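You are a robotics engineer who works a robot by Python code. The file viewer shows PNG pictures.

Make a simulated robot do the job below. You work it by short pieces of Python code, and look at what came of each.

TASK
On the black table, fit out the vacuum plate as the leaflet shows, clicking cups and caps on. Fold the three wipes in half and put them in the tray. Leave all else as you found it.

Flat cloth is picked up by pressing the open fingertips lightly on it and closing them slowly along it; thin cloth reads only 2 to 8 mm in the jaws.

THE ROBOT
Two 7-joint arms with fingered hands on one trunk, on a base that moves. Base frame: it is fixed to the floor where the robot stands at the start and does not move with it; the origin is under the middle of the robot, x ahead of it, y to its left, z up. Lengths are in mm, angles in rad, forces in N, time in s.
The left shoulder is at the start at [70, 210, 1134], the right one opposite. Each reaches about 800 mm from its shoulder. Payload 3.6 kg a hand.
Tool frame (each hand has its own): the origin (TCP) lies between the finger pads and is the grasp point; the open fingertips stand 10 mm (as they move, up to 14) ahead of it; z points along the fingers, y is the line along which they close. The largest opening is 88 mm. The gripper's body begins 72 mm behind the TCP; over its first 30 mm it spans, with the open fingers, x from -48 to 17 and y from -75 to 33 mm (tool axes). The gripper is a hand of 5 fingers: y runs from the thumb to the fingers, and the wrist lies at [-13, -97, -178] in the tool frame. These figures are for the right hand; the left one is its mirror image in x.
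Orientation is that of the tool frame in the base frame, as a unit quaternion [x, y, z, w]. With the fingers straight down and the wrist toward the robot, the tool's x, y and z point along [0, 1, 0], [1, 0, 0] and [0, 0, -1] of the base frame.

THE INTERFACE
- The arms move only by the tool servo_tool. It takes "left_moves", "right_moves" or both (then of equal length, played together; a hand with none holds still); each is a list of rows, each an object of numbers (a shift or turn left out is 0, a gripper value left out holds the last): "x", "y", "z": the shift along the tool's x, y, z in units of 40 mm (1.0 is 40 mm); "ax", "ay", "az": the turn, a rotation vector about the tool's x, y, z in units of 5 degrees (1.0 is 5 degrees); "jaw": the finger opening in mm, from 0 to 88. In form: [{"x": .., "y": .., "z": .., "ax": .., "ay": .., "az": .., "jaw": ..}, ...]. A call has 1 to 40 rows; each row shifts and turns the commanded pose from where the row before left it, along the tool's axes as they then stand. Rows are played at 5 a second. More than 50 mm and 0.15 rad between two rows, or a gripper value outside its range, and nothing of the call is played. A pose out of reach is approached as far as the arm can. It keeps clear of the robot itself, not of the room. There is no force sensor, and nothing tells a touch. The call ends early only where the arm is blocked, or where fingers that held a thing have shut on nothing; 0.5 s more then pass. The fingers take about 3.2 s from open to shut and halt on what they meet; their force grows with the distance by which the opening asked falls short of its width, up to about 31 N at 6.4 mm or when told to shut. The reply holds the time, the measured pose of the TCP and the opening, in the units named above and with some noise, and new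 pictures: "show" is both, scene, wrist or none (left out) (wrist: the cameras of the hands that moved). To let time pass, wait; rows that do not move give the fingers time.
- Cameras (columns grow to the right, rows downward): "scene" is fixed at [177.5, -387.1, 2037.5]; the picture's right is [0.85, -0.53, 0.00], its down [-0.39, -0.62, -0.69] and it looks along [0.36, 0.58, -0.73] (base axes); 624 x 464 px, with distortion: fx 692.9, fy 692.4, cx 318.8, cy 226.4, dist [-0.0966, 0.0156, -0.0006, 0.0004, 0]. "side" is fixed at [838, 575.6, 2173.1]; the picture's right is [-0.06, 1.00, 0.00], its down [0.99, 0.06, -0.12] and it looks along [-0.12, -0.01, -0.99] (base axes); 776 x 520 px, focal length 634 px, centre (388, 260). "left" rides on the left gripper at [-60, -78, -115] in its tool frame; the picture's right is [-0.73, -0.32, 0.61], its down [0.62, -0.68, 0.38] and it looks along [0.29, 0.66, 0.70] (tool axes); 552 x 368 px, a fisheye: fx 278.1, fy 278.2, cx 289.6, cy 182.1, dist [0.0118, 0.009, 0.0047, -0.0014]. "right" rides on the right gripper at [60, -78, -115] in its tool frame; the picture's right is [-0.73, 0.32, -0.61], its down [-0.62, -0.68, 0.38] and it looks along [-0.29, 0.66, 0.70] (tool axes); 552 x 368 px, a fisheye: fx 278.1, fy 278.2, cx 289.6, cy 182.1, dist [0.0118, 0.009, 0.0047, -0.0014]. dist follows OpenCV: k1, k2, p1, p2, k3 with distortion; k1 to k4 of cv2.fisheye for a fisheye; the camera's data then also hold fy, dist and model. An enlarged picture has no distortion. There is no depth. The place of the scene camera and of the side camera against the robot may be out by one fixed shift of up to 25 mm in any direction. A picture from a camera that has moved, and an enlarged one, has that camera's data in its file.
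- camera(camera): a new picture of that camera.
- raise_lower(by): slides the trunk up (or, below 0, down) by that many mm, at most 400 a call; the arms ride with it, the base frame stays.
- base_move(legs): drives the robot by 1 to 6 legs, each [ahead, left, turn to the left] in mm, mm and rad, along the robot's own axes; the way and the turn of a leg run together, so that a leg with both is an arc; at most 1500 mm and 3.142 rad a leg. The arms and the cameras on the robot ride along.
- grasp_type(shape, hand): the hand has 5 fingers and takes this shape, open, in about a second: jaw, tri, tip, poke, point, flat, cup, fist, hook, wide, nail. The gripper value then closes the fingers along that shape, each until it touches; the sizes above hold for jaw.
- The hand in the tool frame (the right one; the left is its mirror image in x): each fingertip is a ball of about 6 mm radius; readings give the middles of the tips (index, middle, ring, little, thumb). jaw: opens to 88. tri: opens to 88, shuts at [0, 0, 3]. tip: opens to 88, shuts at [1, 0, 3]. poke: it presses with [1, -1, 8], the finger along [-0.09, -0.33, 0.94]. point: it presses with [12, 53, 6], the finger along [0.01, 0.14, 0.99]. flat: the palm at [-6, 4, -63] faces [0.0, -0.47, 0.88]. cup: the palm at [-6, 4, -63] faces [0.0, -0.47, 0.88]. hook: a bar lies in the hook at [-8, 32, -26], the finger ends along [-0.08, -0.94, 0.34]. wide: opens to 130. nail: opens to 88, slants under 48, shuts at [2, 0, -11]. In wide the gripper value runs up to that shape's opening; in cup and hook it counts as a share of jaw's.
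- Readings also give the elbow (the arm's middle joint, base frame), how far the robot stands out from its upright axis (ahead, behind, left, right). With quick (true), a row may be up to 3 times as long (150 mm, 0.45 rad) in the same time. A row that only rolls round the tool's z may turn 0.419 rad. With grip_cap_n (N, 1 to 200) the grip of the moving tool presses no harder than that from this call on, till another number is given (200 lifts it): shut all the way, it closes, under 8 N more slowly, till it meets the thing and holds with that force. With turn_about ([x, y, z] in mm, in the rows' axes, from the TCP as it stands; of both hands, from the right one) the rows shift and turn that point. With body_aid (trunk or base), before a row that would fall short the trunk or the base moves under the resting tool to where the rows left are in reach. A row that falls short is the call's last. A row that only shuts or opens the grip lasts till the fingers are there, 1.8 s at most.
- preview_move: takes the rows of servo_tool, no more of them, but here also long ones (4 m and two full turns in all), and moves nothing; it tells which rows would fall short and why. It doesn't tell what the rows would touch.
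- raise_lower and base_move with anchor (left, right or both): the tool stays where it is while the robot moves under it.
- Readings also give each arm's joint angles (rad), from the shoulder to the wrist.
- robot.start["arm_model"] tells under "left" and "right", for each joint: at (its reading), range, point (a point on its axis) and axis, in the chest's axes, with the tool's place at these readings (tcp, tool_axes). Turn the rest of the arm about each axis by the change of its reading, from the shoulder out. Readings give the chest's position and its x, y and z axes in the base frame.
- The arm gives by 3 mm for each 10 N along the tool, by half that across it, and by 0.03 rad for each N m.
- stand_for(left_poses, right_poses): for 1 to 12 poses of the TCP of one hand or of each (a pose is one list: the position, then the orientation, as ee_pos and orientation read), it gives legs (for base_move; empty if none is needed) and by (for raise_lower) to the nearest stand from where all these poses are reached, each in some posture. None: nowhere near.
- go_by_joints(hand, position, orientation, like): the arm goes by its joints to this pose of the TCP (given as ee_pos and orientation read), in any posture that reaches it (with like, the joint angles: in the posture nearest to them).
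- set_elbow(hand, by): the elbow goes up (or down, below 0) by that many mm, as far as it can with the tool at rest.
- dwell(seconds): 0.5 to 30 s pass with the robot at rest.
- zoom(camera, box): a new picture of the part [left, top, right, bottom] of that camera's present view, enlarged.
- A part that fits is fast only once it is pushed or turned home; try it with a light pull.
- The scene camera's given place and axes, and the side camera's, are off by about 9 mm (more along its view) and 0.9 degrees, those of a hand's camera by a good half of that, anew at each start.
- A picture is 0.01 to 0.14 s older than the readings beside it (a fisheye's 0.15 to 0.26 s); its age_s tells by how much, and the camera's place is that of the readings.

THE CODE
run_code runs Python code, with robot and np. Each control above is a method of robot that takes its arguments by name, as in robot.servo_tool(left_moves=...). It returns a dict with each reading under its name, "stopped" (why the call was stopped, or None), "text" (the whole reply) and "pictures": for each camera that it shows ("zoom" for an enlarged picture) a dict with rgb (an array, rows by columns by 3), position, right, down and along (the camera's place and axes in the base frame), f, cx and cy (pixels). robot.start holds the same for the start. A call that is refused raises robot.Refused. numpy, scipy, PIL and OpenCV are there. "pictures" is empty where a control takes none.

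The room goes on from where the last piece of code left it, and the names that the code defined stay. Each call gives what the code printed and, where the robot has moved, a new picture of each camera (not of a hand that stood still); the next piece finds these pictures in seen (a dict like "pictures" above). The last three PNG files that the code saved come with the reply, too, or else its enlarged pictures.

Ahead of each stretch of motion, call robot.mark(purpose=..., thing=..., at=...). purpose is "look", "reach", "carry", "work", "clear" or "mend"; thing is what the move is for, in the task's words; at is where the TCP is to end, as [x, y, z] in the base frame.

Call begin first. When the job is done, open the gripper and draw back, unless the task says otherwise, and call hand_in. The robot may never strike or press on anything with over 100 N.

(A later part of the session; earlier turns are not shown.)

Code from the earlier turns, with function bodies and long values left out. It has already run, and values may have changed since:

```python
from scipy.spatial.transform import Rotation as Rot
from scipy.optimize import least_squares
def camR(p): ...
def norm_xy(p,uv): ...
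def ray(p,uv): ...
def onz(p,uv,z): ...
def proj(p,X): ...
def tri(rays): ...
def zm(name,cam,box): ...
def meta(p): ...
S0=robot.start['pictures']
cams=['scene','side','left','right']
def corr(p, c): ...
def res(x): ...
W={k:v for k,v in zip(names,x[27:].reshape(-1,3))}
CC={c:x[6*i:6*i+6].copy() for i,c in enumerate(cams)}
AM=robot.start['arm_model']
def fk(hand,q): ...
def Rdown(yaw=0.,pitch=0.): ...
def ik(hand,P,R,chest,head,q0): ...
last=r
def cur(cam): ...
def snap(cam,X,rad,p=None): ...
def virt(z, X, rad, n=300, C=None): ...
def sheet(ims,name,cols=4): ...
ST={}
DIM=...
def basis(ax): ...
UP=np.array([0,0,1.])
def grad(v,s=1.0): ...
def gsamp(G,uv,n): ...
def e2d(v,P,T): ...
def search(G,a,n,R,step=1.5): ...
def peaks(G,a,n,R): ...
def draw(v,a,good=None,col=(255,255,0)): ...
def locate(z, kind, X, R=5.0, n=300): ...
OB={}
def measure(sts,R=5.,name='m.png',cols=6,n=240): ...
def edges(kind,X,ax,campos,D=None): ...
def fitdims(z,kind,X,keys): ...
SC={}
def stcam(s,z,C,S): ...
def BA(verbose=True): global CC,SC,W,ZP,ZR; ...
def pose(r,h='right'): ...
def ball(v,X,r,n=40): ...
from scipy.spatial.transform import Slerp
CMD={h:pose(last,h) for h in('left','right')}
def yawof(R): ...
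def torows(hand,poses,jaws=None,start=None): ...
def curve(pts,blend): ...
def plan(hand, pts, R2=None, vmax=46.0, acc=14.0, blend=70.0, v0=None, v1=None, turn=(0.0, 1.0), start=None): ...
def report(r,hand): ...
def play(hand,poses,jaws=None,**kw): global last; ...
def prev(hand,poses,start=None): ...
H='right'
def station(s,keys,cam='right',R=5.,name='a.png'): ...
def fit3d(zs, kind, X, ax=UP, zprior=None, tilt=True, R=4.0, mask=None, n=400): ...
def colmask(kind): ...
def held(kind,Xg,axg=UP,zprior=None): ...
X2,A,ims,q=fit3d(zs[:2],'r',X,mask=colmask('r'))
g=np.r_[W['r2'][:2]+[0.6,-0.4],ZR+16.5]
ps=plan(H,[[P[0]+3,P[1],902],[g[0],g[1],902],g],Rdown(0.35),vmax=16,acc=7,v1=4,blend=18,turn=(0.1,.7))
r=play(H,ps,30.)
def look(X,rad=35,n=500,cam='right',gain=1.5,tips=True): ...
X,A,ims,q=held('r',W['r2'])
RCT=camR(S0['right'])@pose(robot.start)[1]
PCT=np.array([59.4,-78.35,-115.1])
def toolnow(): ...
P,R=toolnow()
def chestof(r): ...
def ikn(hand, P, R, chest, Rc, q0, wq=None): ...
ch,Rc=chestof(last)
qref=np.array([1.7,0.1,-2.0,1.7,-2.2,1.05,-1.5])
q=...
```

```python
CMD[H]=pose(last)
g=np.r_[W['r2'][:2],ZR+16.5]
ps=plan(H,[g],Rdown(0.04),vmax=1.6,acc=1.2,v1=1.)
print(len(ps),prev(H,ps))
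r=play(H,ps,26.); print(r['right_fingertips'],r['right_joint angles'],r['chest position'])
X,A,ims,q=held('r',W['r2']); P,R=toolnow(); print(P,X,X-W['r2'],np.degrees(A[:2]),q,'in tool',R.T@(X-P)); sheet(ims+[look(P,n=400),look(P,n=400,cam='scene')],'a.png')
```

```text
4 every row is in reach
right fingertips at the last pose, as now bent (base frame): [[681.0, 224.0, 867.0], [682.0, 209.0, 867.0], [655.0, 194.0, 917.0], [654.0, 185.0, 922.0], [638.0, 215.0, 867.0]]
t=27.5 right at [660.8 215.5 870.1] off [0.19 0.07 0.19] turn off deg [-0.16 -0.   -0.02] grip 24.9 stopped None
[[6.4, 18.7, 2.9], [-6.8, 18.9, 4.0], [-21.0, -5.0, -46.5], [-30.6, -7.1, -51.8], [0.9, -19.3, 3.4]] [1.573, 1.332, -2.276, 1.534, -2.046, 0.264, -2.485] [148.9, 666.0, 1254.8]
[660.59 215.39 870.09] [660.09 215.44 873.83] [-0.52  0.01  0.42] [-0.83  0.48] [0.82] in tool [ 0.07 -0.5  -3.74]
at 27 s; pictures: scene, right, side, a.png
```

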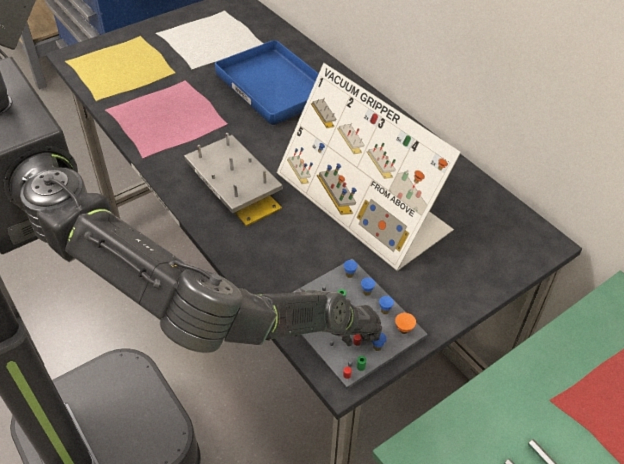

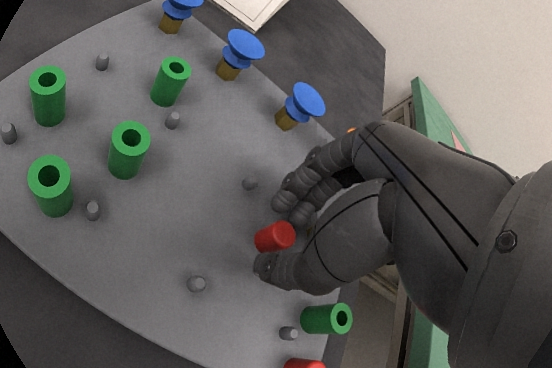

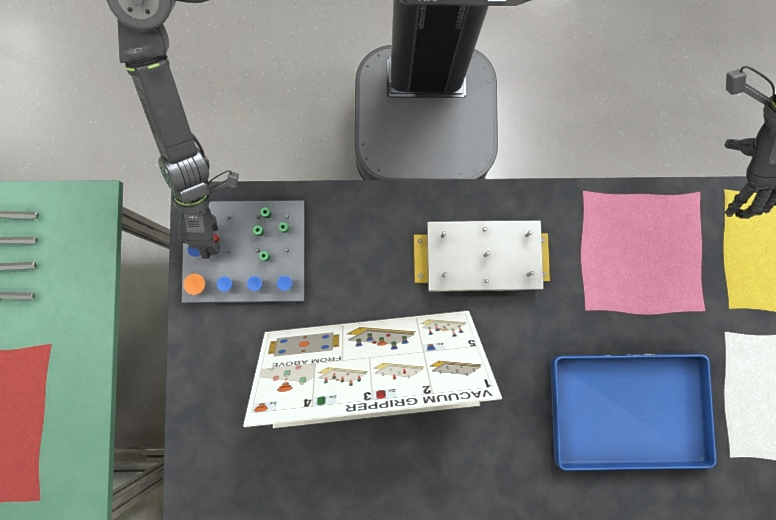

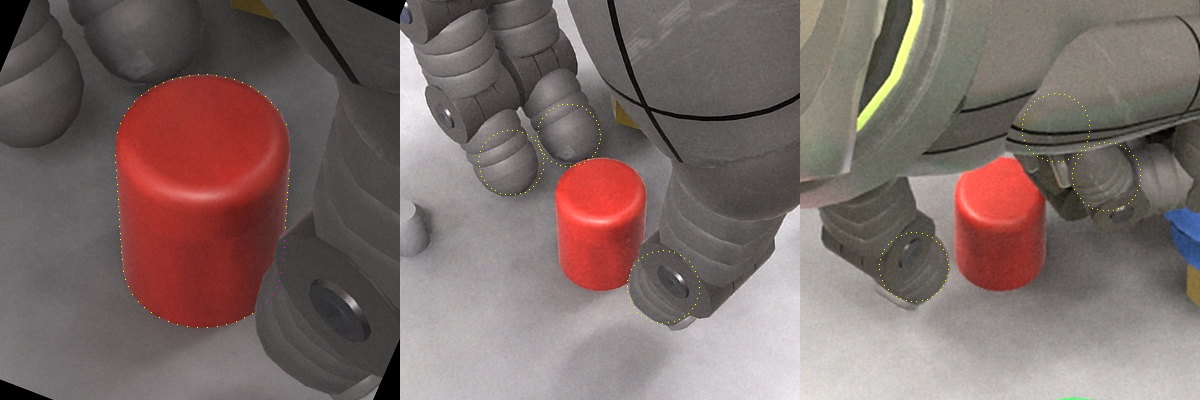

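```python
r=play(H,[CMD[H]],0.,grip_cap_n=6); print(r['right_fingertips'])
X,A,ims,q=held('r',W['r2']); P,R=toolnow(); print(P,X,X-W['r2'],np.degrees(A[:2]),q,'in tool',R.T@(X-P)); sheet(ims+[look(P,n=400),look(P,n=400,cam='scene')],'a.png')
```

```text
t=29.0 right at [660.8 215.4 870.2] off [ 0.19 -0.03  0.29] turn off deg [-0.08 -0.08 -0.02] grip 5.9 stopped None
[[7.2, 10.2, 3.7], [-6.9, 10.1, 3.9], [-20.5, -6.8, -50.9], [-30.1, -7.0, -54.7], [-0.3, -12.7, 2.9]]
[660.48 215.33 870.14] [659.65 215.9  873.8 ] [-0.96  0.47  0.39] [-0.81  0.16] [0.65] in tool [ 0.6  -0.8  -3.66]
at 29 s; pictures: scene, right, side, a.png
```

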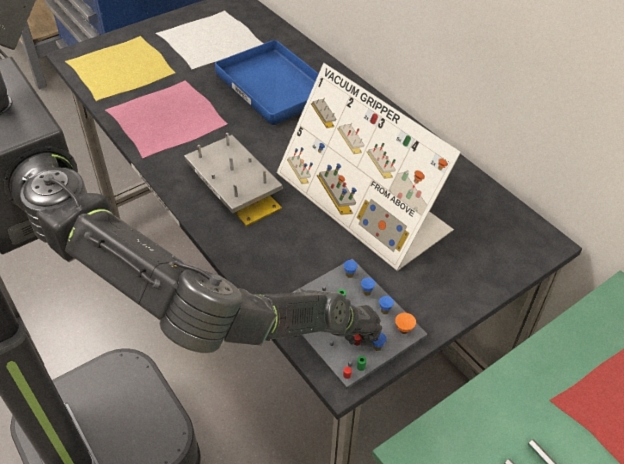

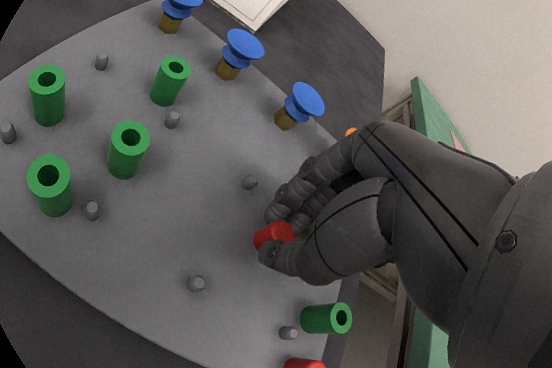

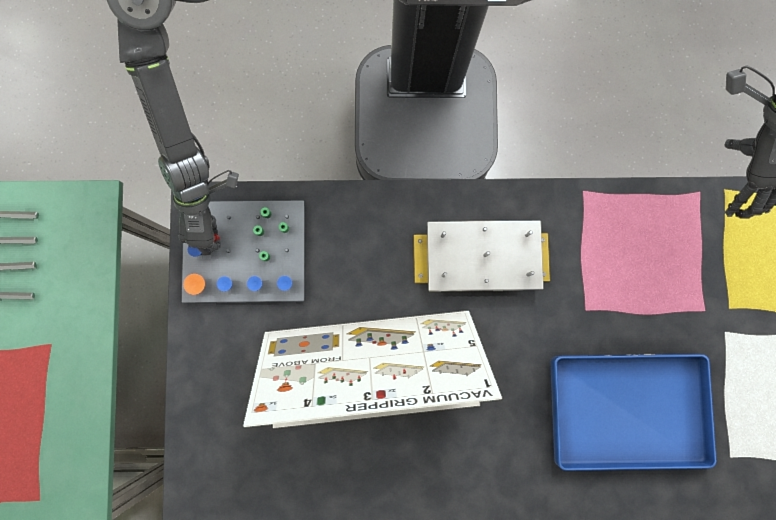

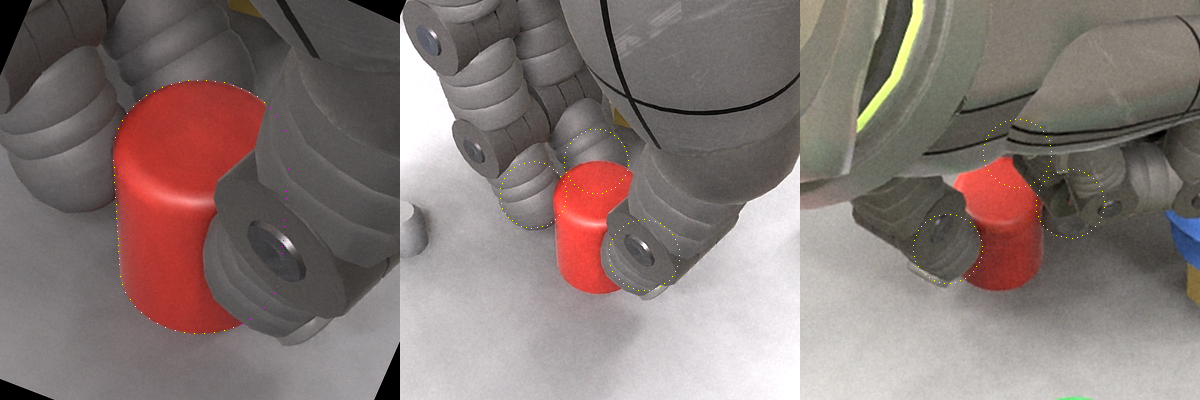

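```python
X,A,ims,q=held('r',W['r2'],zprior=(ZR+20,0.03)); P,R=toolnow(); HT=R.T@(X-P); HA=R.T@A; print('in tool',HT,HA)
def tcp_for(pin,h,Rg,L):
    # TCP that puts the held part's bottom centre h above the pin's top
    return W[pin]+[0,0,h]-Rg@(HT-L*HA)
Rg=Rdown(0.45); g=tcp_for('sF',15,Rg,20); P=CMD[H][0]
ps=plan(H,[[P[0],P[1],950],[g[0]-5,g[1]-150,985],[g[0],g[1],980],g],Rg,blend=45,turn=(0.25,.92),v0=9,v1=7)
print(len(ps),prev(H,ps)); print(np.array([p for p,_ in ps]).round())
robot.mark(purpose='carry',thing='red cap',at=list(g-[0,0,27]))
r=play(H,ps); print(r['right_fingertips'],r['right_joint angles'],r['chest position'])
station('r3',['pC','pFL','pNL','sF','sN','pFR','pNR'])
P,R=toolnow(); X,A,ims,q=held('r',P+R@HT,R@HA); print(P,'in tool',R.T@(X-P),np.degrees(A[:2]),q); sheet(ims+[look(P-[0,0,15],n=400),look(P-[0,0,15],n=400,cam='scene')],'b.png')
```

```text
in tool [ 0.35 -0.45 -3.27] [-0.01 -0.01 -1.  ]
18 every row is in reach
right fingertips at the last pose, as now bent (base frame): [[723.0, 781.0, 931.0], [729.0, 769.0, 931.0], [720.0, 749.0, 986.0], [724.0, 740.0, 990.0], [706.0, 765.0, 932.0]]
[[661. 215. 879.]
 [661. 215. 901.]
 [662. 223. 935.]
 [666. 261. 954.]
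 [672. 304. 958.]
 [677. 348. 961.]
 [683. 392. 965.]
 [689. 435. 969.]
 [694. 479. 973.]
 [700. 523. 977.]
 [705. 566. 980.]
 [710. 610. 983.]
 [713. 654. 984.]
 [715. 699. 982.]
 [716. 743. 980.]
 [717. 769. 962.]
 [717. 771. 942.]
 [717. 771. 935.]]
t=33.9 right at [716.3 770.4 935.3] off [-0.81 -0.25  0.21] turn off deg [ 0.07 -0.32  0.05] grip 6.6 stopped None
[[7.3, 8.4, 4.3], [-8.0, 10.1, 3.7], [-21.4, -3.8, -54.0], [-31.1, -4.6, -58.7], [-0.3, -12.7, 2.9]] [1.515, 0.15, -1.923, 1.405, -2.227, 0.864, -1.92] [149.8, 668.2, 1245.3]
[716.07 770.44 935.18] in tool [ 0.02 -0.95 -3.22] [-3.55 -1.23] [0.59]
at 34 s; pictures: scene, right, side, a.png, b.png
```

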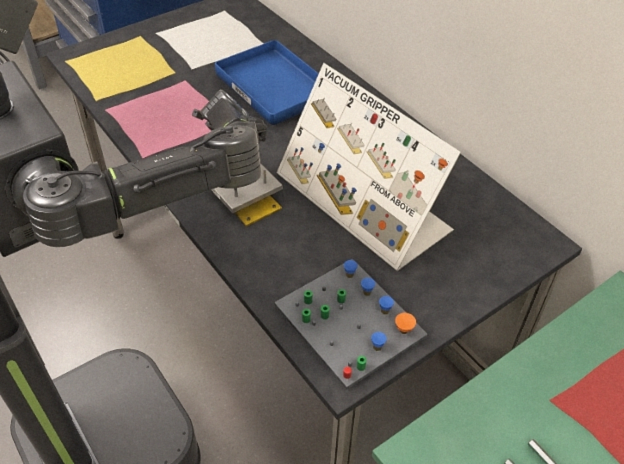

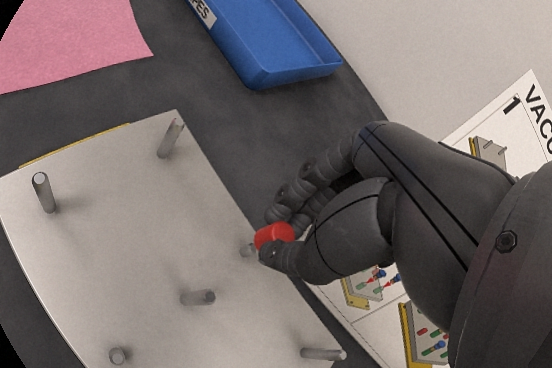

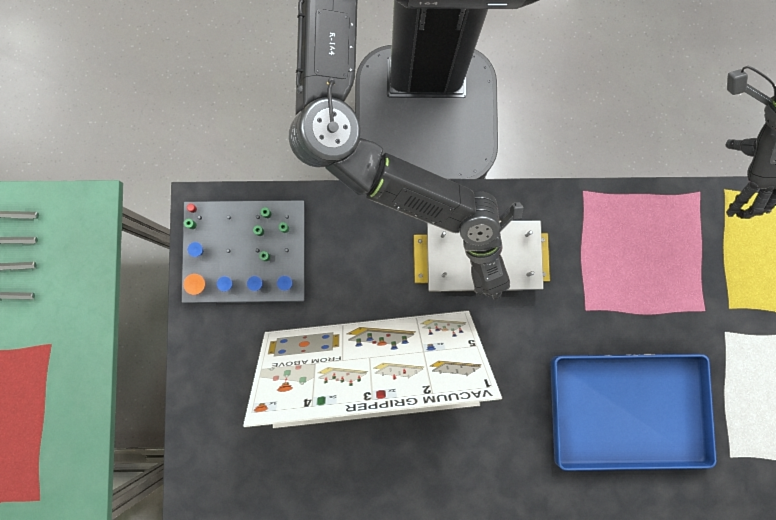

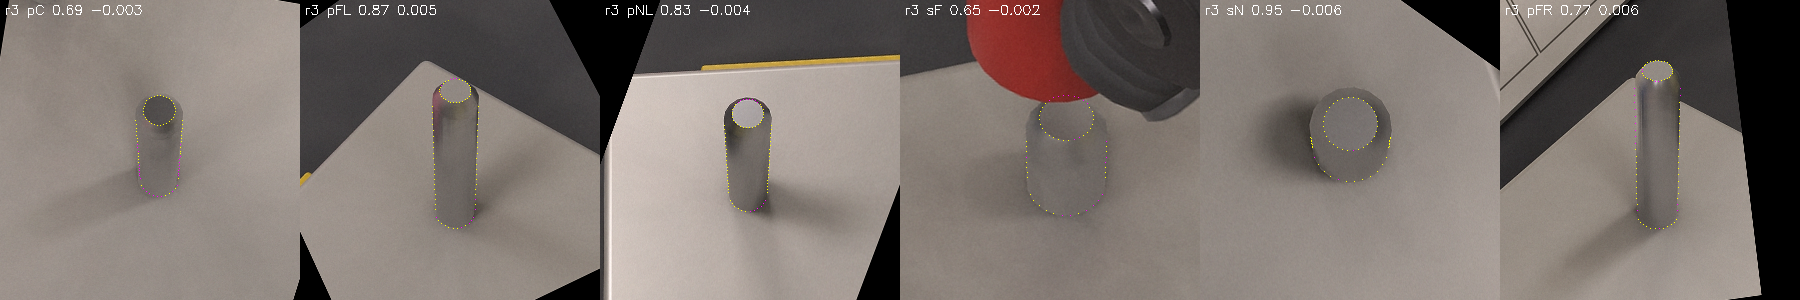

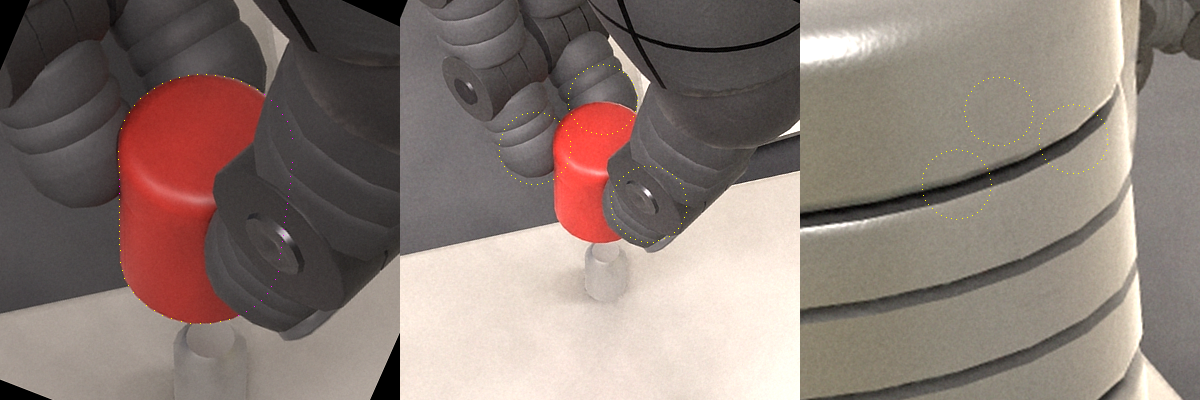

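```python
station('l2',['pC','pFL','pNL','sF','sN','pFR'],cam='left',name='a.png')
BA()
def vst(z,s,X,rad,n=400):
    q=stcam(s,z,CC,SC); z2=dict(z); 
    for a in('position','right','down','along'): z2[a]=q[a]
    return virt(z2,X,rad,n,C=np.zeros(6))
P,R=toolnow(); Xg=P+R@HT
zr=snap('right',Xg-[0,0,10],24); zl=snap('left',Xg-[0,0,10],30)
vr=vst(zr,'r3',Xg-[0,0,10],19); vl=vst(zl,'l2',Xg-[0,0,10],19)
for vs in([vr],[vl],[vr,vl]):
    X,A,ims,q=fit3d(vs,'r',Xg,mask=colmask('r')); print(X,np.degrees(A[:2]),q,'bottom-pin',X-20*A-W['sF'])
sheet(ims,'b.png')
```

```text
scene [-0.12  0.78 -0.59] [-5.   16.88 -2.21]
side [-0.32  0.67  0.13] [-9.37 -4.81 18.8 ]
left [-0.31  0.13  0.29] [0.68 0.49 9.67]
right [ 0.27 -0.23  0.11] [ 4.46 -1.04 -0.7 ]
l0 [ 0.04  0.02 -0.04] [ 0.99 -0.25  0.14] err [0.02 0.01 0.01 0.04 0.01 0.04 0.01 0.03 0.02 0.02 0.03]
l1 [-0.01  0.05  0.02] [ 0.01 -0.19 -0.21] err [0.01 0.05 0.01 0.04 0.05 0.04]
l2 [ 0.02 -0.01 -0.01] [-0.11  0.34 -0.42] err [0.06 0.01 0.04 0.02 0.05 0.06]
r0 [ 0.02 -0.02 -0.02] [ 0.7  -0.7   0.62] err [0.02 0.01 0.01 0.01 0.01 0.01 0.04 0.01 0.01]
r1 [-0.05  0.01  0.01] [-0.05 -0.2   0.05] err [0.04 0.03 0.04 0.04 0.08 0.05]
r2 [ 0.05 -0.   -0.01] [-0.03  0.04  0.03] err [0.04 0.02 0.03 0.01 0.01 0.  ]
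r3 [ 0.03 -0.    0.02] [ 0.05  0.17 -0.02] err [0.03 0.01 0.03 0.01 0.04 0.02]
sc [0.01 0.04 0.05 0.05 0.03 0.02 0.03 0.02 0.01 0.02 0.03 0.04 0.01 0.05 0.03 0.04 0.03 0.05]
sd [0.05 0.02 0.01 0.02 0.01 0.03 0.01 0.01 0.01 0.03 0.03 0.04 0.04 0.01 0.03 0.06 0.03 0.03]
z [853.06 891.05 886.09 886.07]
b1 [690.74 182.69 886.12]; b2 [756.17 247.72 886.09]; b3 [751.75 307.59 886.08]; b4 [747.26 367.46 886.07]; g1 [637.16 162.67 879.1 ]; g2 [604.37 315.43 879.07]; g3 [642.43 303.53 879.06]; g4 [632.7  354.37 879.07]; g5 [694.02 320.15 879.07]; o [760.62 187.87 886.07]; pC [666.9  765.88 929.07]; pFL [700.49 853.66 929.06]; pFR [713.1  684.05 929.04]; pNL [620.7  847.79 929.02]; pNR [633.29 678.18 929.08]; r1 [603.28 161.24 873.02]; sF [718.77 769.7  903.04]; sN [615.03 762.   903.04]; 
sd right [0.11 0.12 0.1  2.4  1.67 2.93] z [3.34 3.29 3.35 3.37]
[717.7  770.25 938.15] [-3.33 -1.42] [0.6] bottom-pin [ 0.1   1.05 15.16]
[719.85 768.49 934.06] [-2.7  -2.36] [0.57] bottom-pin [ 2.02 -0.39 11.06]
[718.51 770.24 937.2 ] [-2.73 -1.3 ] [0.54, 0.48] bottom-pin [ 0.69  1.   14.19]
at 34 s; pictures: a.png, b.png
```

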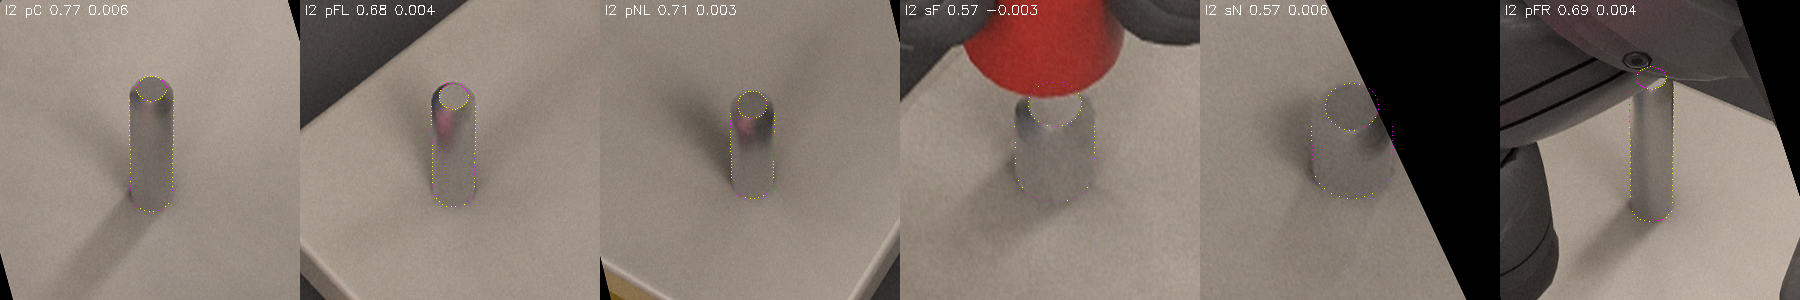

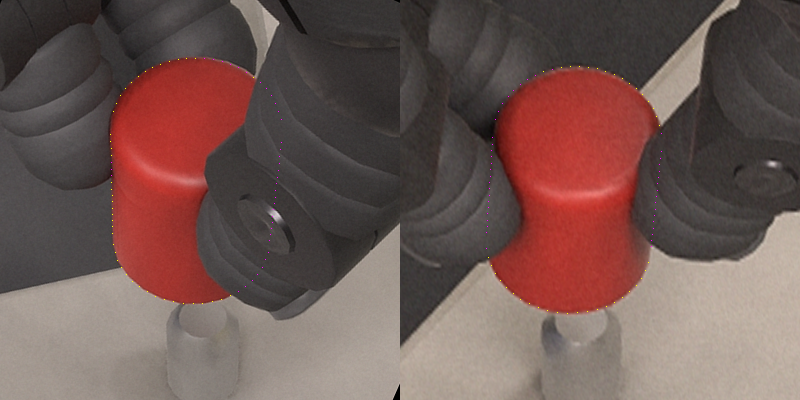

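```python
import inspect
PRI_R=np.array([3.15,-0.4,-2.7])
def BA(verbose=True):
    global CC,W,SC,ZR,ZP
    ks=sorted({k for s,k in OB}); sts=sorted({s for s,k in OB if s not in('sc','sd')})
    pre=[]
    for (s,k),uv in OB.items():
        z=ST[(s,k)]; x=norm_xy(z,uv)[0]; d=np.r_[x,1.]; pre.append((s,k,z['cam'],np.array(z['position']),camR(z),d/np.linalg.norm(d)))
    def un(x):
        C={c:x[6*i:6*i+6] for i,c in enumerate(cams)}; S={s:x[24+6*i:30+6*i] for i,s in enumerate(sts)}
        o=24+6*len(sts); return C,S,{k:x[o+3*i:o+3*i+3] for i,k in enumerate(ks)},x[-4:]
    def res(x,full=False):
        C,S,X,zz=un(x); r=[]; RC={c:Rot.from_rotvec(C[c][:3]).as_matrix() for c in C}; RS={s:Rot.from_rotvec(S[s][:3]).as_matrix() for s in S}; E={}
        for s,k,c,o,R,d in pre:
            o=o+R.T@C[c][3:]; d=R.T@(RC[c]@d)
            if s in S: o=o+S[s][3:]; d=RS[s]@d
            w=X[k]-o; e=w-d*(w@d); r.append(e/0.1); E[(s,k)]=np.linalg.norm(e)
        if full: return E
        for c in cams:
            h=c in('left','right'); r+=[C[c][:3]/(0.005 if h else .01),(C[c][3:]-PRI_R)/0.3 if c=='right' else C[c][3:]/(np.array([2.5,2.5,4]) if h else 20)]
        for s in sts: r+=[S[s][:3]/(0.003 if s[1:]=='0' else 0.002),S[s][3:]/(3 if s[1:]=='0' else 1.5 if s[0]=='l' else 0.7)]
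        for k in ks:
            t=k[0]; z0={'p':zz[1]+38,'s':zz[1]+12,'g':zz[0]+26,'r':zz[0]+20,'b':zz[2],'o':zz[3]}[t]; r.append([(X[k][2]-z0)/0.15])
        return np.concatenate(r)
    x0=np.r_[np.concatenate([CC[c] for c in cams]),np.concatenate([SC.get(s,np.zeros(6)) for s in sts]),np.concatenate([W[k] for k in ks]),W['g1'][2]-26,W['pC'][2]-38,W['b1'][2],W['o'][2]]
    so=least_squares(res,x0,x_scale='jac')
    CC,SC,X,zz=un(so.x); W.update(X); ZR,ZP=zz[:2]; E=res(so.x,True)
    if verbose:
        for c in cams: print(c,np.degrees(CC[c][:3]),CC[c][3:])
        for s in sts: print(s,np.degrees(SC[s][:3]),SC[s][3:],'maxerr',round(max(e for (a,k),e in E.items() if a==s),2))
        print('z',zz)
        for k in ks: print(k,W[k],end='; ')
        print()
BA()
Xg=W['sF']+[-.3,.5,34.2]; Ag=np.array([-.05,-.022,1]); Ag/=np.linalg.norm(Ag)
vr=vst(zr,'r3',Xg-[0,0,10],17,480); vl=vst(zl,'l2',Xg-[0,0,10],17,480)
for i in range(2):
    Xg,Ag,ims,q=fit3d([vr,vl],'r',Xg,Ag,mask=colmask('r'),R=0.5,n=480); print(Xg,np.degrees(Ag[:2]),q,'bottom-pin',Xg-20*Ag-W['sF'])
sheet(ims,'b.png')
```

```text
scene [-0.12  0.78 -0.6 ] [-7.26 16.76 -1.38]
side [-0.33  0.67  0.12] [-8.5  -7.24 19.79]
left [-0.32  0.12  0.29] [0.92 1.83 7.94]
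right [ 0.28 -0.23  0.11] [ 3.22 -0.42 -2.7 ]
l0 [ 0.04  0.02 -0.04] [ 1.19  0.52 -0.11] maxerr 0.04
l1 [-0.01  0.06  0.02] [ 0.03 -0.09 -0.48] maxerr 0.05
l2 [ 0.02 -0.01 -0.01] [-0.17  0.44 -0.72] maxerr 0.06
r0 [ 0.03 -0.01 -0.01] [ 0.79 -0.47  0.67] maxerr 0.04
r1 [-0.06  0.01  0.02] [-0.14 -0.53  0.05] maxerr 0.08
r2 [ 0.06 -0.01 -0.01] [-0.07 -0.08  0.11] maxerr 0.04
r3 [ 0.04 -0.    0.03] [0.17 0.55 0.11] maxerr 0.03
z [853.79 891.73 886.81 886.78]
b1 [688.46 183.83 886.83]; b2 [753.81 248.8  886.8 ]; b3 [749.38 308.59 886.8 ]; b4 [744.9  368.4  886.79]; g1 [634.94 163.83 879.83]; g2 [602.18 316.42 879.8 ]; g3 [640.19 304.53 879.78]; g4 [630.47 355.32 879.8 ]; g5 [691.72 321.14 879.79]; o [758.26 189.02 886.78]; pC [664.58 766.36 929.75]; pFL [698.12 854.05 929.74]; pFR [710.75 684.63 929.71]; pNL [618.42 848.17 929.69]; pNR [631.02 678.75 929.76]; r1 [601.1  162.4  873.74]; sF [716.4  770.18 903.73]; sN [612.77 762.48 903.74]; 
[716.18 770.73 937.84] [-2.69 -1.23] [0.54, 0.46] bottom-pin [ 0.72  0.98 14.13]
[716.2  770.72 937.84] [-2.61 -1.26] [0.52, 0.45] bottom-pin [ 0.71  0.98 14.13]
at 34 s; pictures: b.png
```

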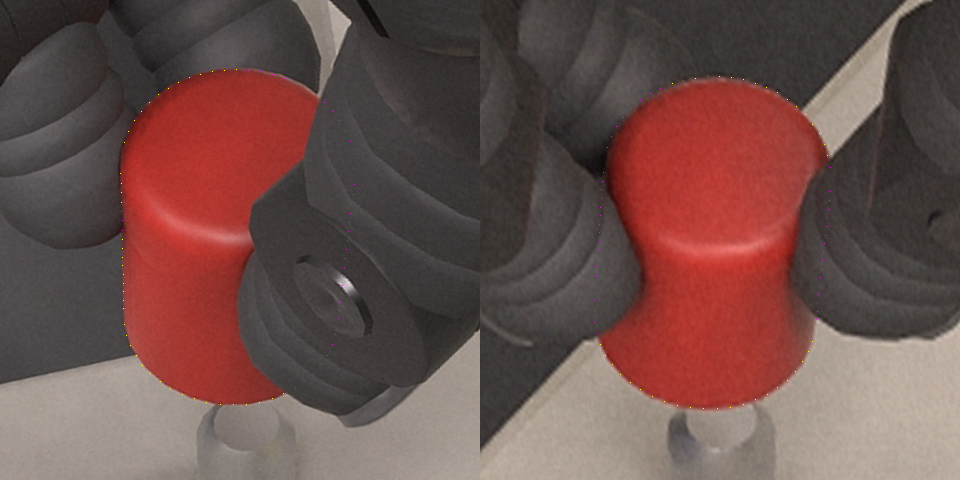

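```python
def align(B,A,pin,h,frac=1.):
    # commanded pose that brings the part's bottom B (axis A) upright to h above the pin's top
    P,R=CMD[H]; Rr=Rot.from_rotvec(frac*np.cross(A,UP)).as_matrix()
    return W[pin]+[0,0,h]+Rr@(P-B),Rr@R
B=Xg-20*Ag+[-.15,0,.2]
P1,R1=align(B,Ag,'sF',2.5)
P,R=CMD[H]; sl=Slerp([0,1],Rot.from_matrix([R,R1]))
ps=[(np.r_[P1[:2]*.7+P[:2]*.3,P[2]-5],sl(.6).as_matrix()),(P1+[0,0,2.5],R1),(P1,R1)]+[(P1-[0,0,d],R1) for d in(2,4,6.2,8.5)]
r=play(H,ps); print(r['right_fingertips'])
def camfix(cam,keys,show=None):
    # where the hand camera truly stands, from the pins it sees
    p=cur(cam); pre=[]; ims=[]
    for k in keys:
        D=DIM[k[0]]; z=snap(cam,W[k]-[0,0,D['L']/2 if k[0] not in 'bo' else 6],max(D['L']/2+10,D['r']+10),p)
        if z is None: continue
        uv,im,q,s=locate(z,k[0],W[k],R=3.); ims.append(im)
        if q>0.5: pre.append((k,ray(corr(z,CC[cam]),uv)))
    def f(x,full=False):
        Rr=Rot.from_rotvec(x[:3]).as_matrix(); o=[]
        for k,(c,d) in pre:
            w=W[k]-c-x[3:]; d=Rr@d; o.append((w-d*(w@d))/0.08)
        return np.concatenate(o+[x[:3]/0.0015,x[3:]/0.8])
    so=least_squares(f,np.zeros(6),loss='soft_l1',x_scale='jac'); SC['now'+cam]=so.x
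    print(cam,[k for k,_ in pre],np.degrees(so.x[:3]),so.x[3:],'res',np.linalg.norm(so.fun[:-6].reshape(-1,3),axis=1)*.08)
    if show: sheet(ims,show,6)
def part2(kind,Xg,Ag=UP,refs=None,name='b.png',extra=(),R=4.,zprior=None,lrefs=None):
    D=DIM[kind]; c=Xg-Ag*D['L']/2; rad=max(D['L']/2+9,D['r']+7) if kind not in 'bo' else D['r']+12; vs=[]
    for cam in('right','left'):
        if refs: camfix(cam,lrefs if cam=='left' and lrefs else refs)
        z=snap(cam,c,rad*1.3)
        if z is not None: vs.append(vst(z,'now'+cam,c,rad,420))
    X,A,ims,q=fit3d(vs,kind,Xg,Ag,mask=colmask(kind),R=R,n=420,zprior=zprior)
    print('part top',X,'lean',np.degrees(A[:2]),q); sheet(ims+list(extra),name); return X,A
Xg,Ag=part2('r',W['sF']+[0,0,14],refs=['pC','pFL','pNL','sN','pFR']); print('bottom-pin',Xg-20*Ag-W['sF'])
```

```text
t=35.9 right at [717.2 769.7 914.5] off [-0.12 -0.34 -0.24] turn off deg [ 0.05 -0.22  0.05] grip 6.6 stopped None
[[7.3, 8.4, 4.3], [-8.0, 10.1, 3.7], [-21.4, -3.8, -54.0], [-31.1, -4.6, -58.7], [-0.3, -12.7, 2.9]]
right ['pC', 'pFL', 'pNL', 'sN', 'pFR'] [0.01 0.02 0.  ] [ 0.05 -0.21  0.3 ] res [0.01 0.02 0.05 0.05 0.01]
left ['pC', 'pFL', 'pNL', 'sN'] [0.02 0.03 0.04] [-0.02  0.36 -0.73] res [0.07 0.07 0.04 0.05]
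part top [715.97 769.25 918.08] lean [-1.44 -1.11] [0.59, 0.51]
bottom-pin [ 0.07 -0.54 -5.64]
at 36 s; pictures: scene, right, side, b.png
```

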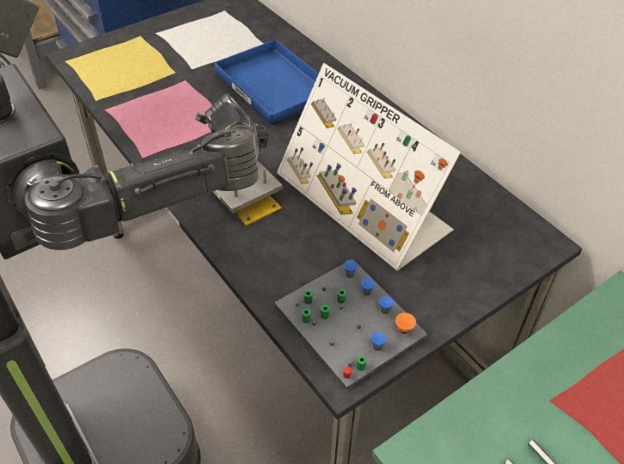

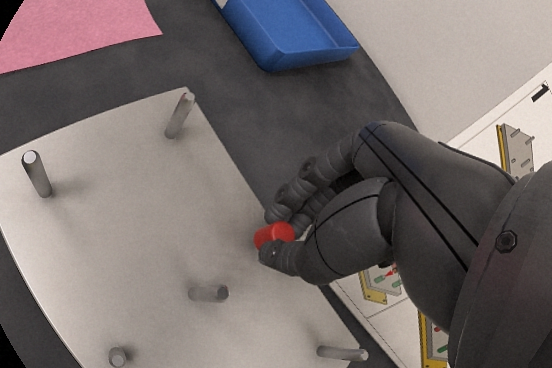

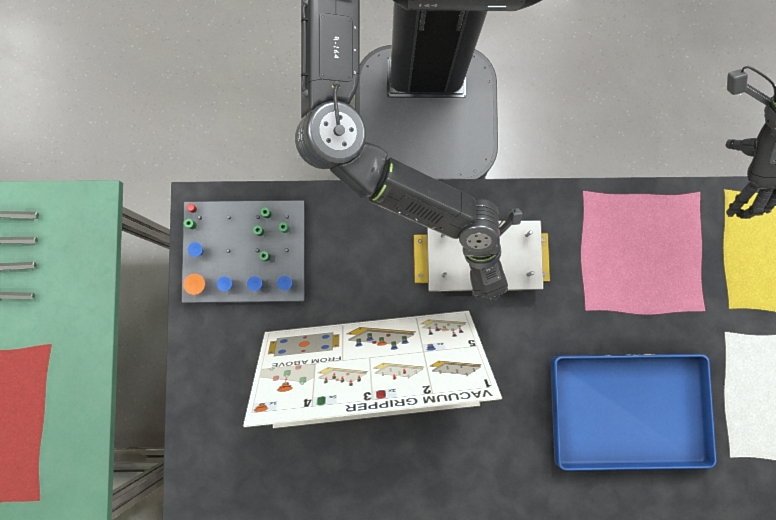

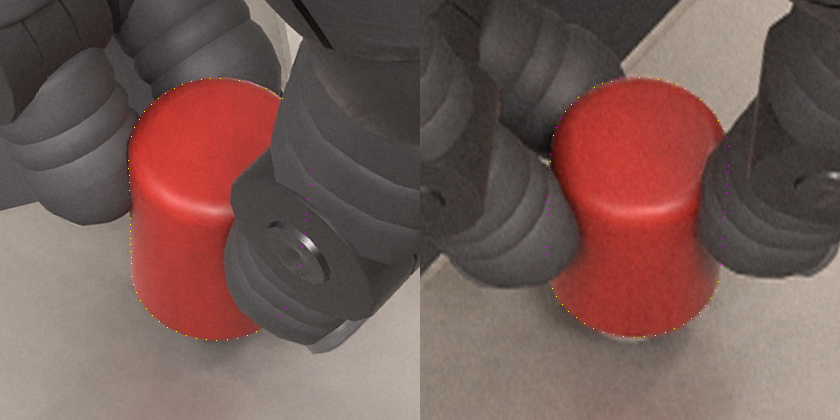

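```python
robot.mark(purpose='work',thing='red cap',at=list(CMD[H][0]-[0,0,10]))
P,R=CMD[H]
ps=[(P+[0.1,0.3,-d],R) for d in(2,4,6,8,10)]
r=play(H,ps,grip_cap_n=12); print(r['right_fingertips'])
Xg,Ag=part2('r',W['sF']+[0,0,9],refs=['pC','pFL','pNL','sN','pFR']); print('bottom-pin',Xg-20*Ag-W['sF'])
```

```text
t=37.2 right at [717.  770.1 908.4] off [-0.42 -0.24  3.66] turn off deg [-0.01 -0.32  0.05] grip 5.9 stopped None
[[7.3, 8.4, 4.3], [-5.8, 9.8, 4.4], [-21.4, -3.8, -54.0], [-31.1, -4.6, -58.7], [-1.5, -11.0, 1.7]]
right ['pC', 'pFL', 'pNL', 'sN', 'pFR'] [ 0.01  0.01 -0.01] [ 0.21 -0.11  0.48] res [0.01 0.02 0.05 0.03 0.02]
left ['pC', 'pFL', 'pNL', 'sN'] [0.03 0.01 0.02] [ 0.13  0.4  -0.54] res [0.04 0.05 0.04 0.02]
part top [716.48 769.6  912.95] lean [ 0.2  -1.16] [0.59, 0.49]
bottom-pin [  0.02  -0.17 -10.77]
at 37 s; pictures: scene, right, side, b.png
```

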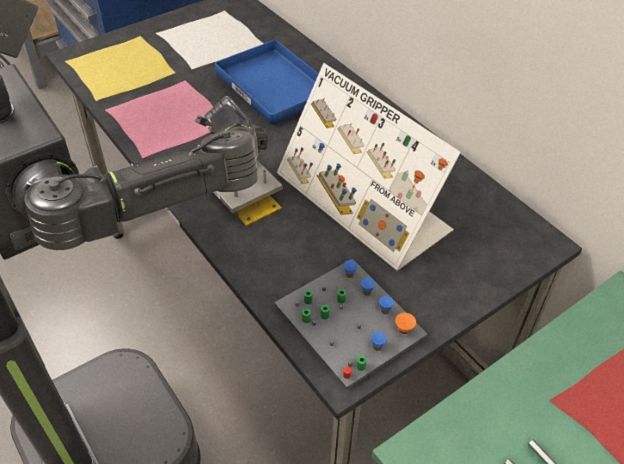

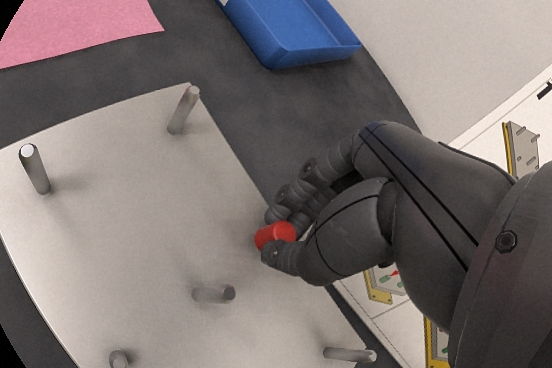

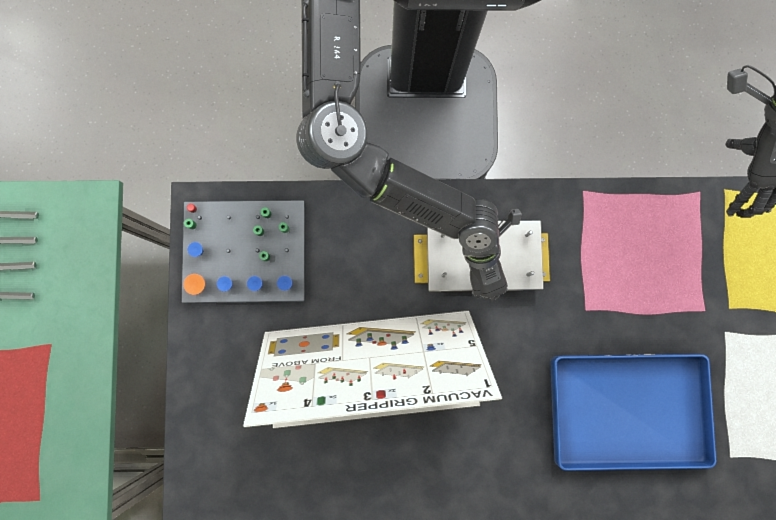

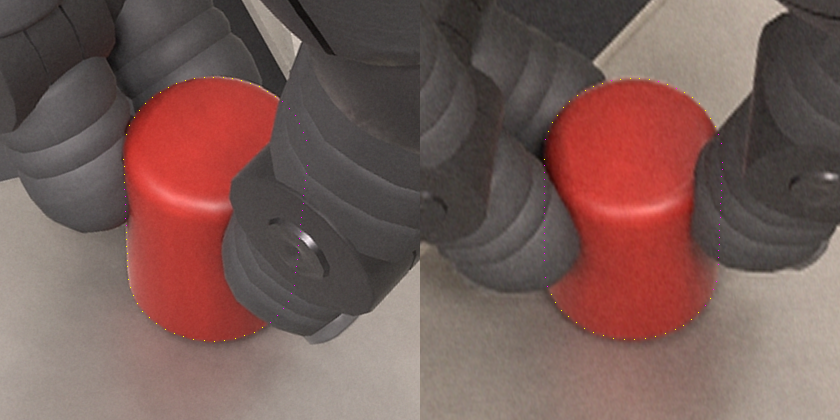

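```python
P,R=CMD[H]
ps=[(P+[0,0,-d],R) for d in(1.5,3,4)]
r=play(H,ps); print(r['right_fingertips'])
Xg,Ag=part2('r',W['sF']+[0,0,8.5],refs=['pC','pFL','pNL','sN','pFR']); print('bottom-pin',Xg-20*Ag-W['sF'])
```

```text
t=38.3 right at [717.5 770.4 905.4] off [0.08 0.06 4.66] turn off deg [ 0.08 -0.38  0.15] grip 6.6 stopped None
[[7.3, 8.6, 2.8], [-9.0, 9.1, 3.1], [-21.4, -3.8, -54.0], [-31.1, -4.6, -58.7], [0.9, -10.9, 2.1]]
right ['pC', 'pFL', 'pNL', 'sN', 'pFR'] [0.02 0.   0.01] [ 0.04 -0.1   0.22] res [0.04 0.   0.04 0.06 0.01]
left ['pC', 'pFL', 'pNL', 'sN'] [0.03 0.02 0.02] [ 0.15  0.5  -0.88] res [0.06 0.09 0.07 0.02]
part top [717.79 770.59 912.27] lean [4.9  2.49] [0.56, 0.5]
bottom-pin [ -0.32  -0.46 -11.37]
at 38 s; pictures: scene, right, side, b.png
```

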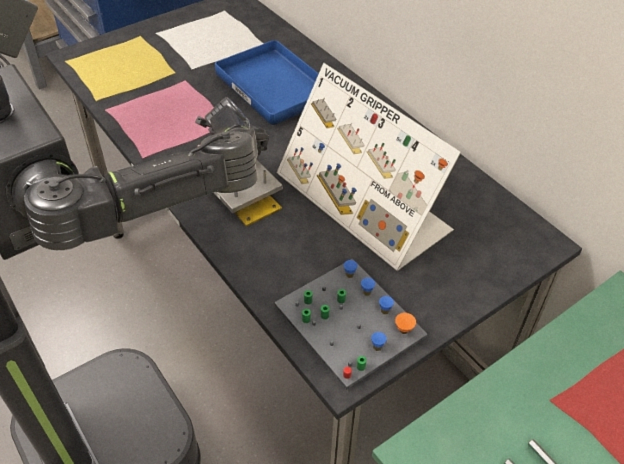

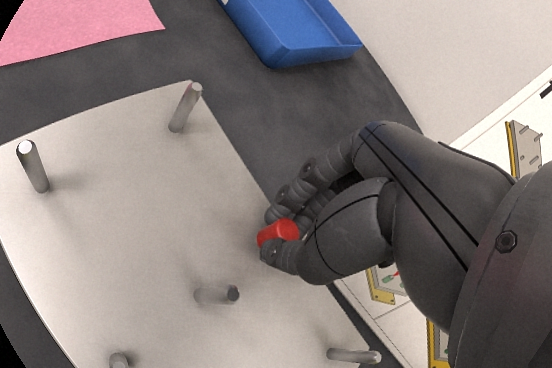

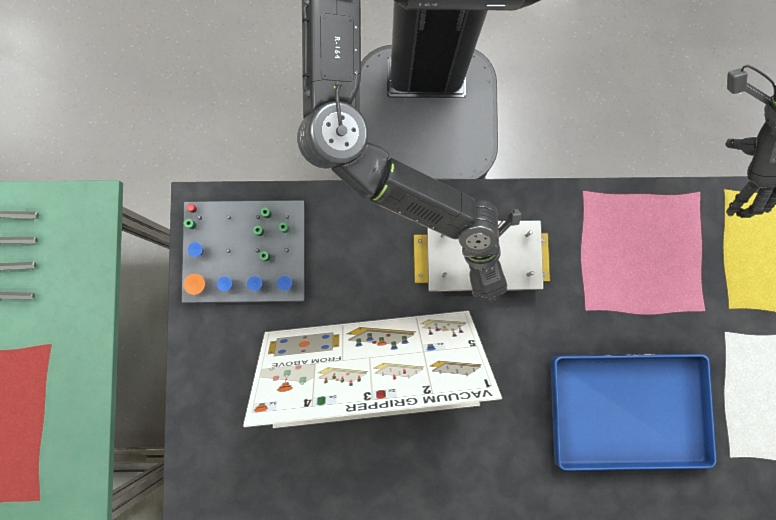

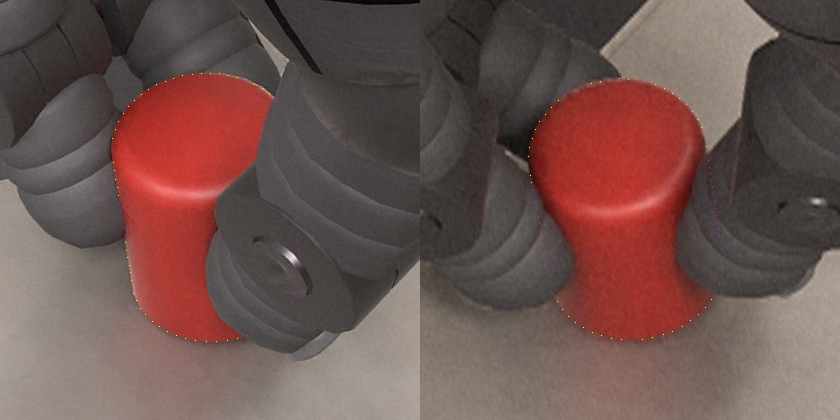

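```python
P,R=CMD[H]
ps=[(P+[-0.2,-0.1,d],R) for d in(3,6,8)]
r=play(H,ps,grip_cap_n=6); print(r['right_fingertips'])
Xg,Ag=part2('r',W['sF']+[0,0,9.5],refs=['pC','pFL','pNL','sN','pFR']); print('bottom-pin',Xg-20*Ag-W['sF'])
```

```text
t=39.5 right at [716.8 769.9 908.6] off [-0.42 -0.34 -0.14] turn off deg [-0.11 -0.26  0.05] grip 5.5 stopped None
[[8.0, 10.5, 4.3], [-7.0, 11.8, 4.3], [-21.4, -3.8, -54.0], [-31.1, -4.6, -58.7], [0.0, -11.3, 2.9]]
right ['pC', 'pFL', 'pNL', 'sN', 'pFR'] [ 0.02 -0.    0.01] [ 0.3  -0.16 -0.04] res [0.03 0.   0.03 0.06 0.01]
left ['pC', 'pFL', 'pNL', 'sN'] [0.03 0.02 0.04] [ 0.23  0.47 -0.86] res [0.08 0.09 0.08 0.03]
part top [717.83 771.03 913.58] lean [5.69 2.88] [0.59, 0.48]
bottom-pin [ -0.55  -0.15 -10.03]
at 40 s; pictures: scene, right, side, b.png
```

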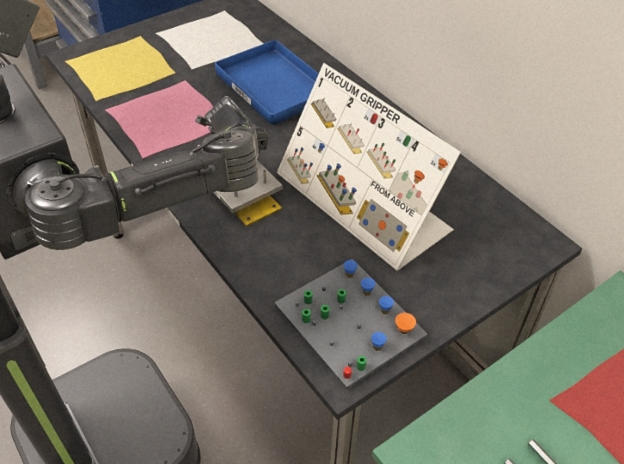

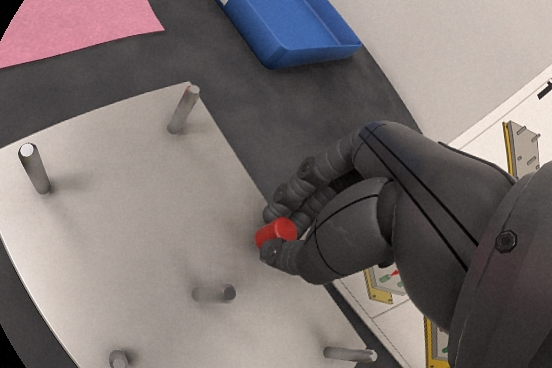

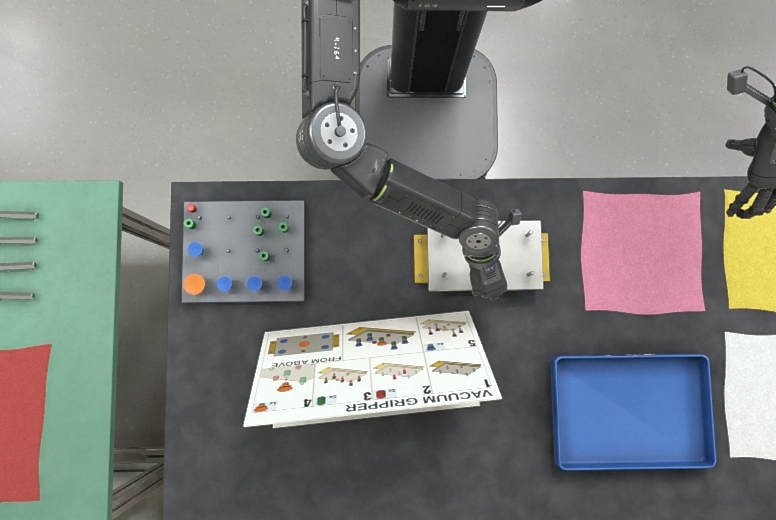

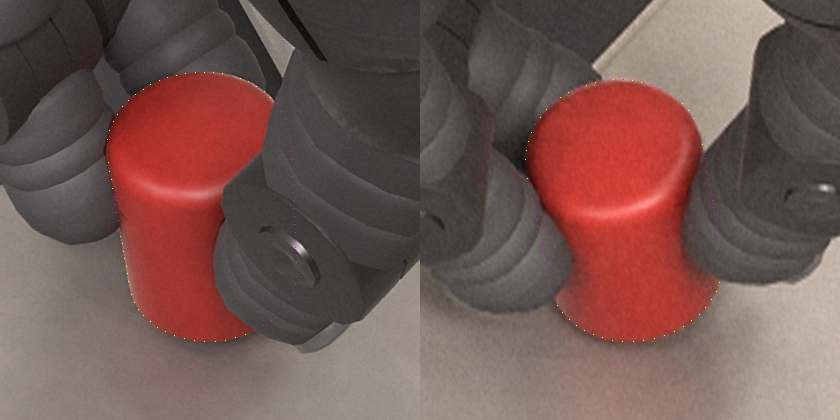

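```python
robot.mark(purpose='mend',thing='red cap',at=list(CMD[H][0]+[0,0,13]))
P1,R1=align(Xg-20*Ag,Ag,'sF',2.5); P,R=CMD[H]; sl=Slerp([0,1],Rot.from_matrix([R,R1]))
ps=[(P+(P1-P)*u,sl(u).as_matrix()) for u in(.2,.5,.8,1)]
r=play(H,ps); print(r['right_fingertips'])
Xg,Ag=part2('r',W['sF']+[0,0,22.5],refs=['pC','pFL','pNL','sN','pFR']); print('bottom-pin',Xg-20*Ag-W['sF'])
```

```text
t=41.0 right at [715.8 769.8 921.4] off [-0.48  0.17  0.08] turn off deg [-0.08 -0.05  0.04] grip 7.0 stopped None
[[7.6, 9.6, 2.7], [-7.6, 10.1, 3.9], [-21.4, -3.8, -54.0], [-30.8, -5.3, -59.0], [0.9, -12.3, 3.1]]
right ['pC', 'pFL', 'pNL', 'sN', 'pFR'] [-0.11 -0.1   0.03] [-0.24  0.03 -0.06] res [0.07 0.04 0.08 0.   0.04]
left ['pC', 'pFL', 'pNL', 'sN'] [ 0.03  0.01 -0.04] [-0.26  0.39 -0.4 ] res [0.05 0.01 0.04 0.04]
part top [715.28 769.65 926.94] lean [ 1.68 -1.03] [0.54, 0.55]
bottom-pin [-1.7  -0.17  3.22]
at 41 s; pictures: scene, right, side, b.png
```

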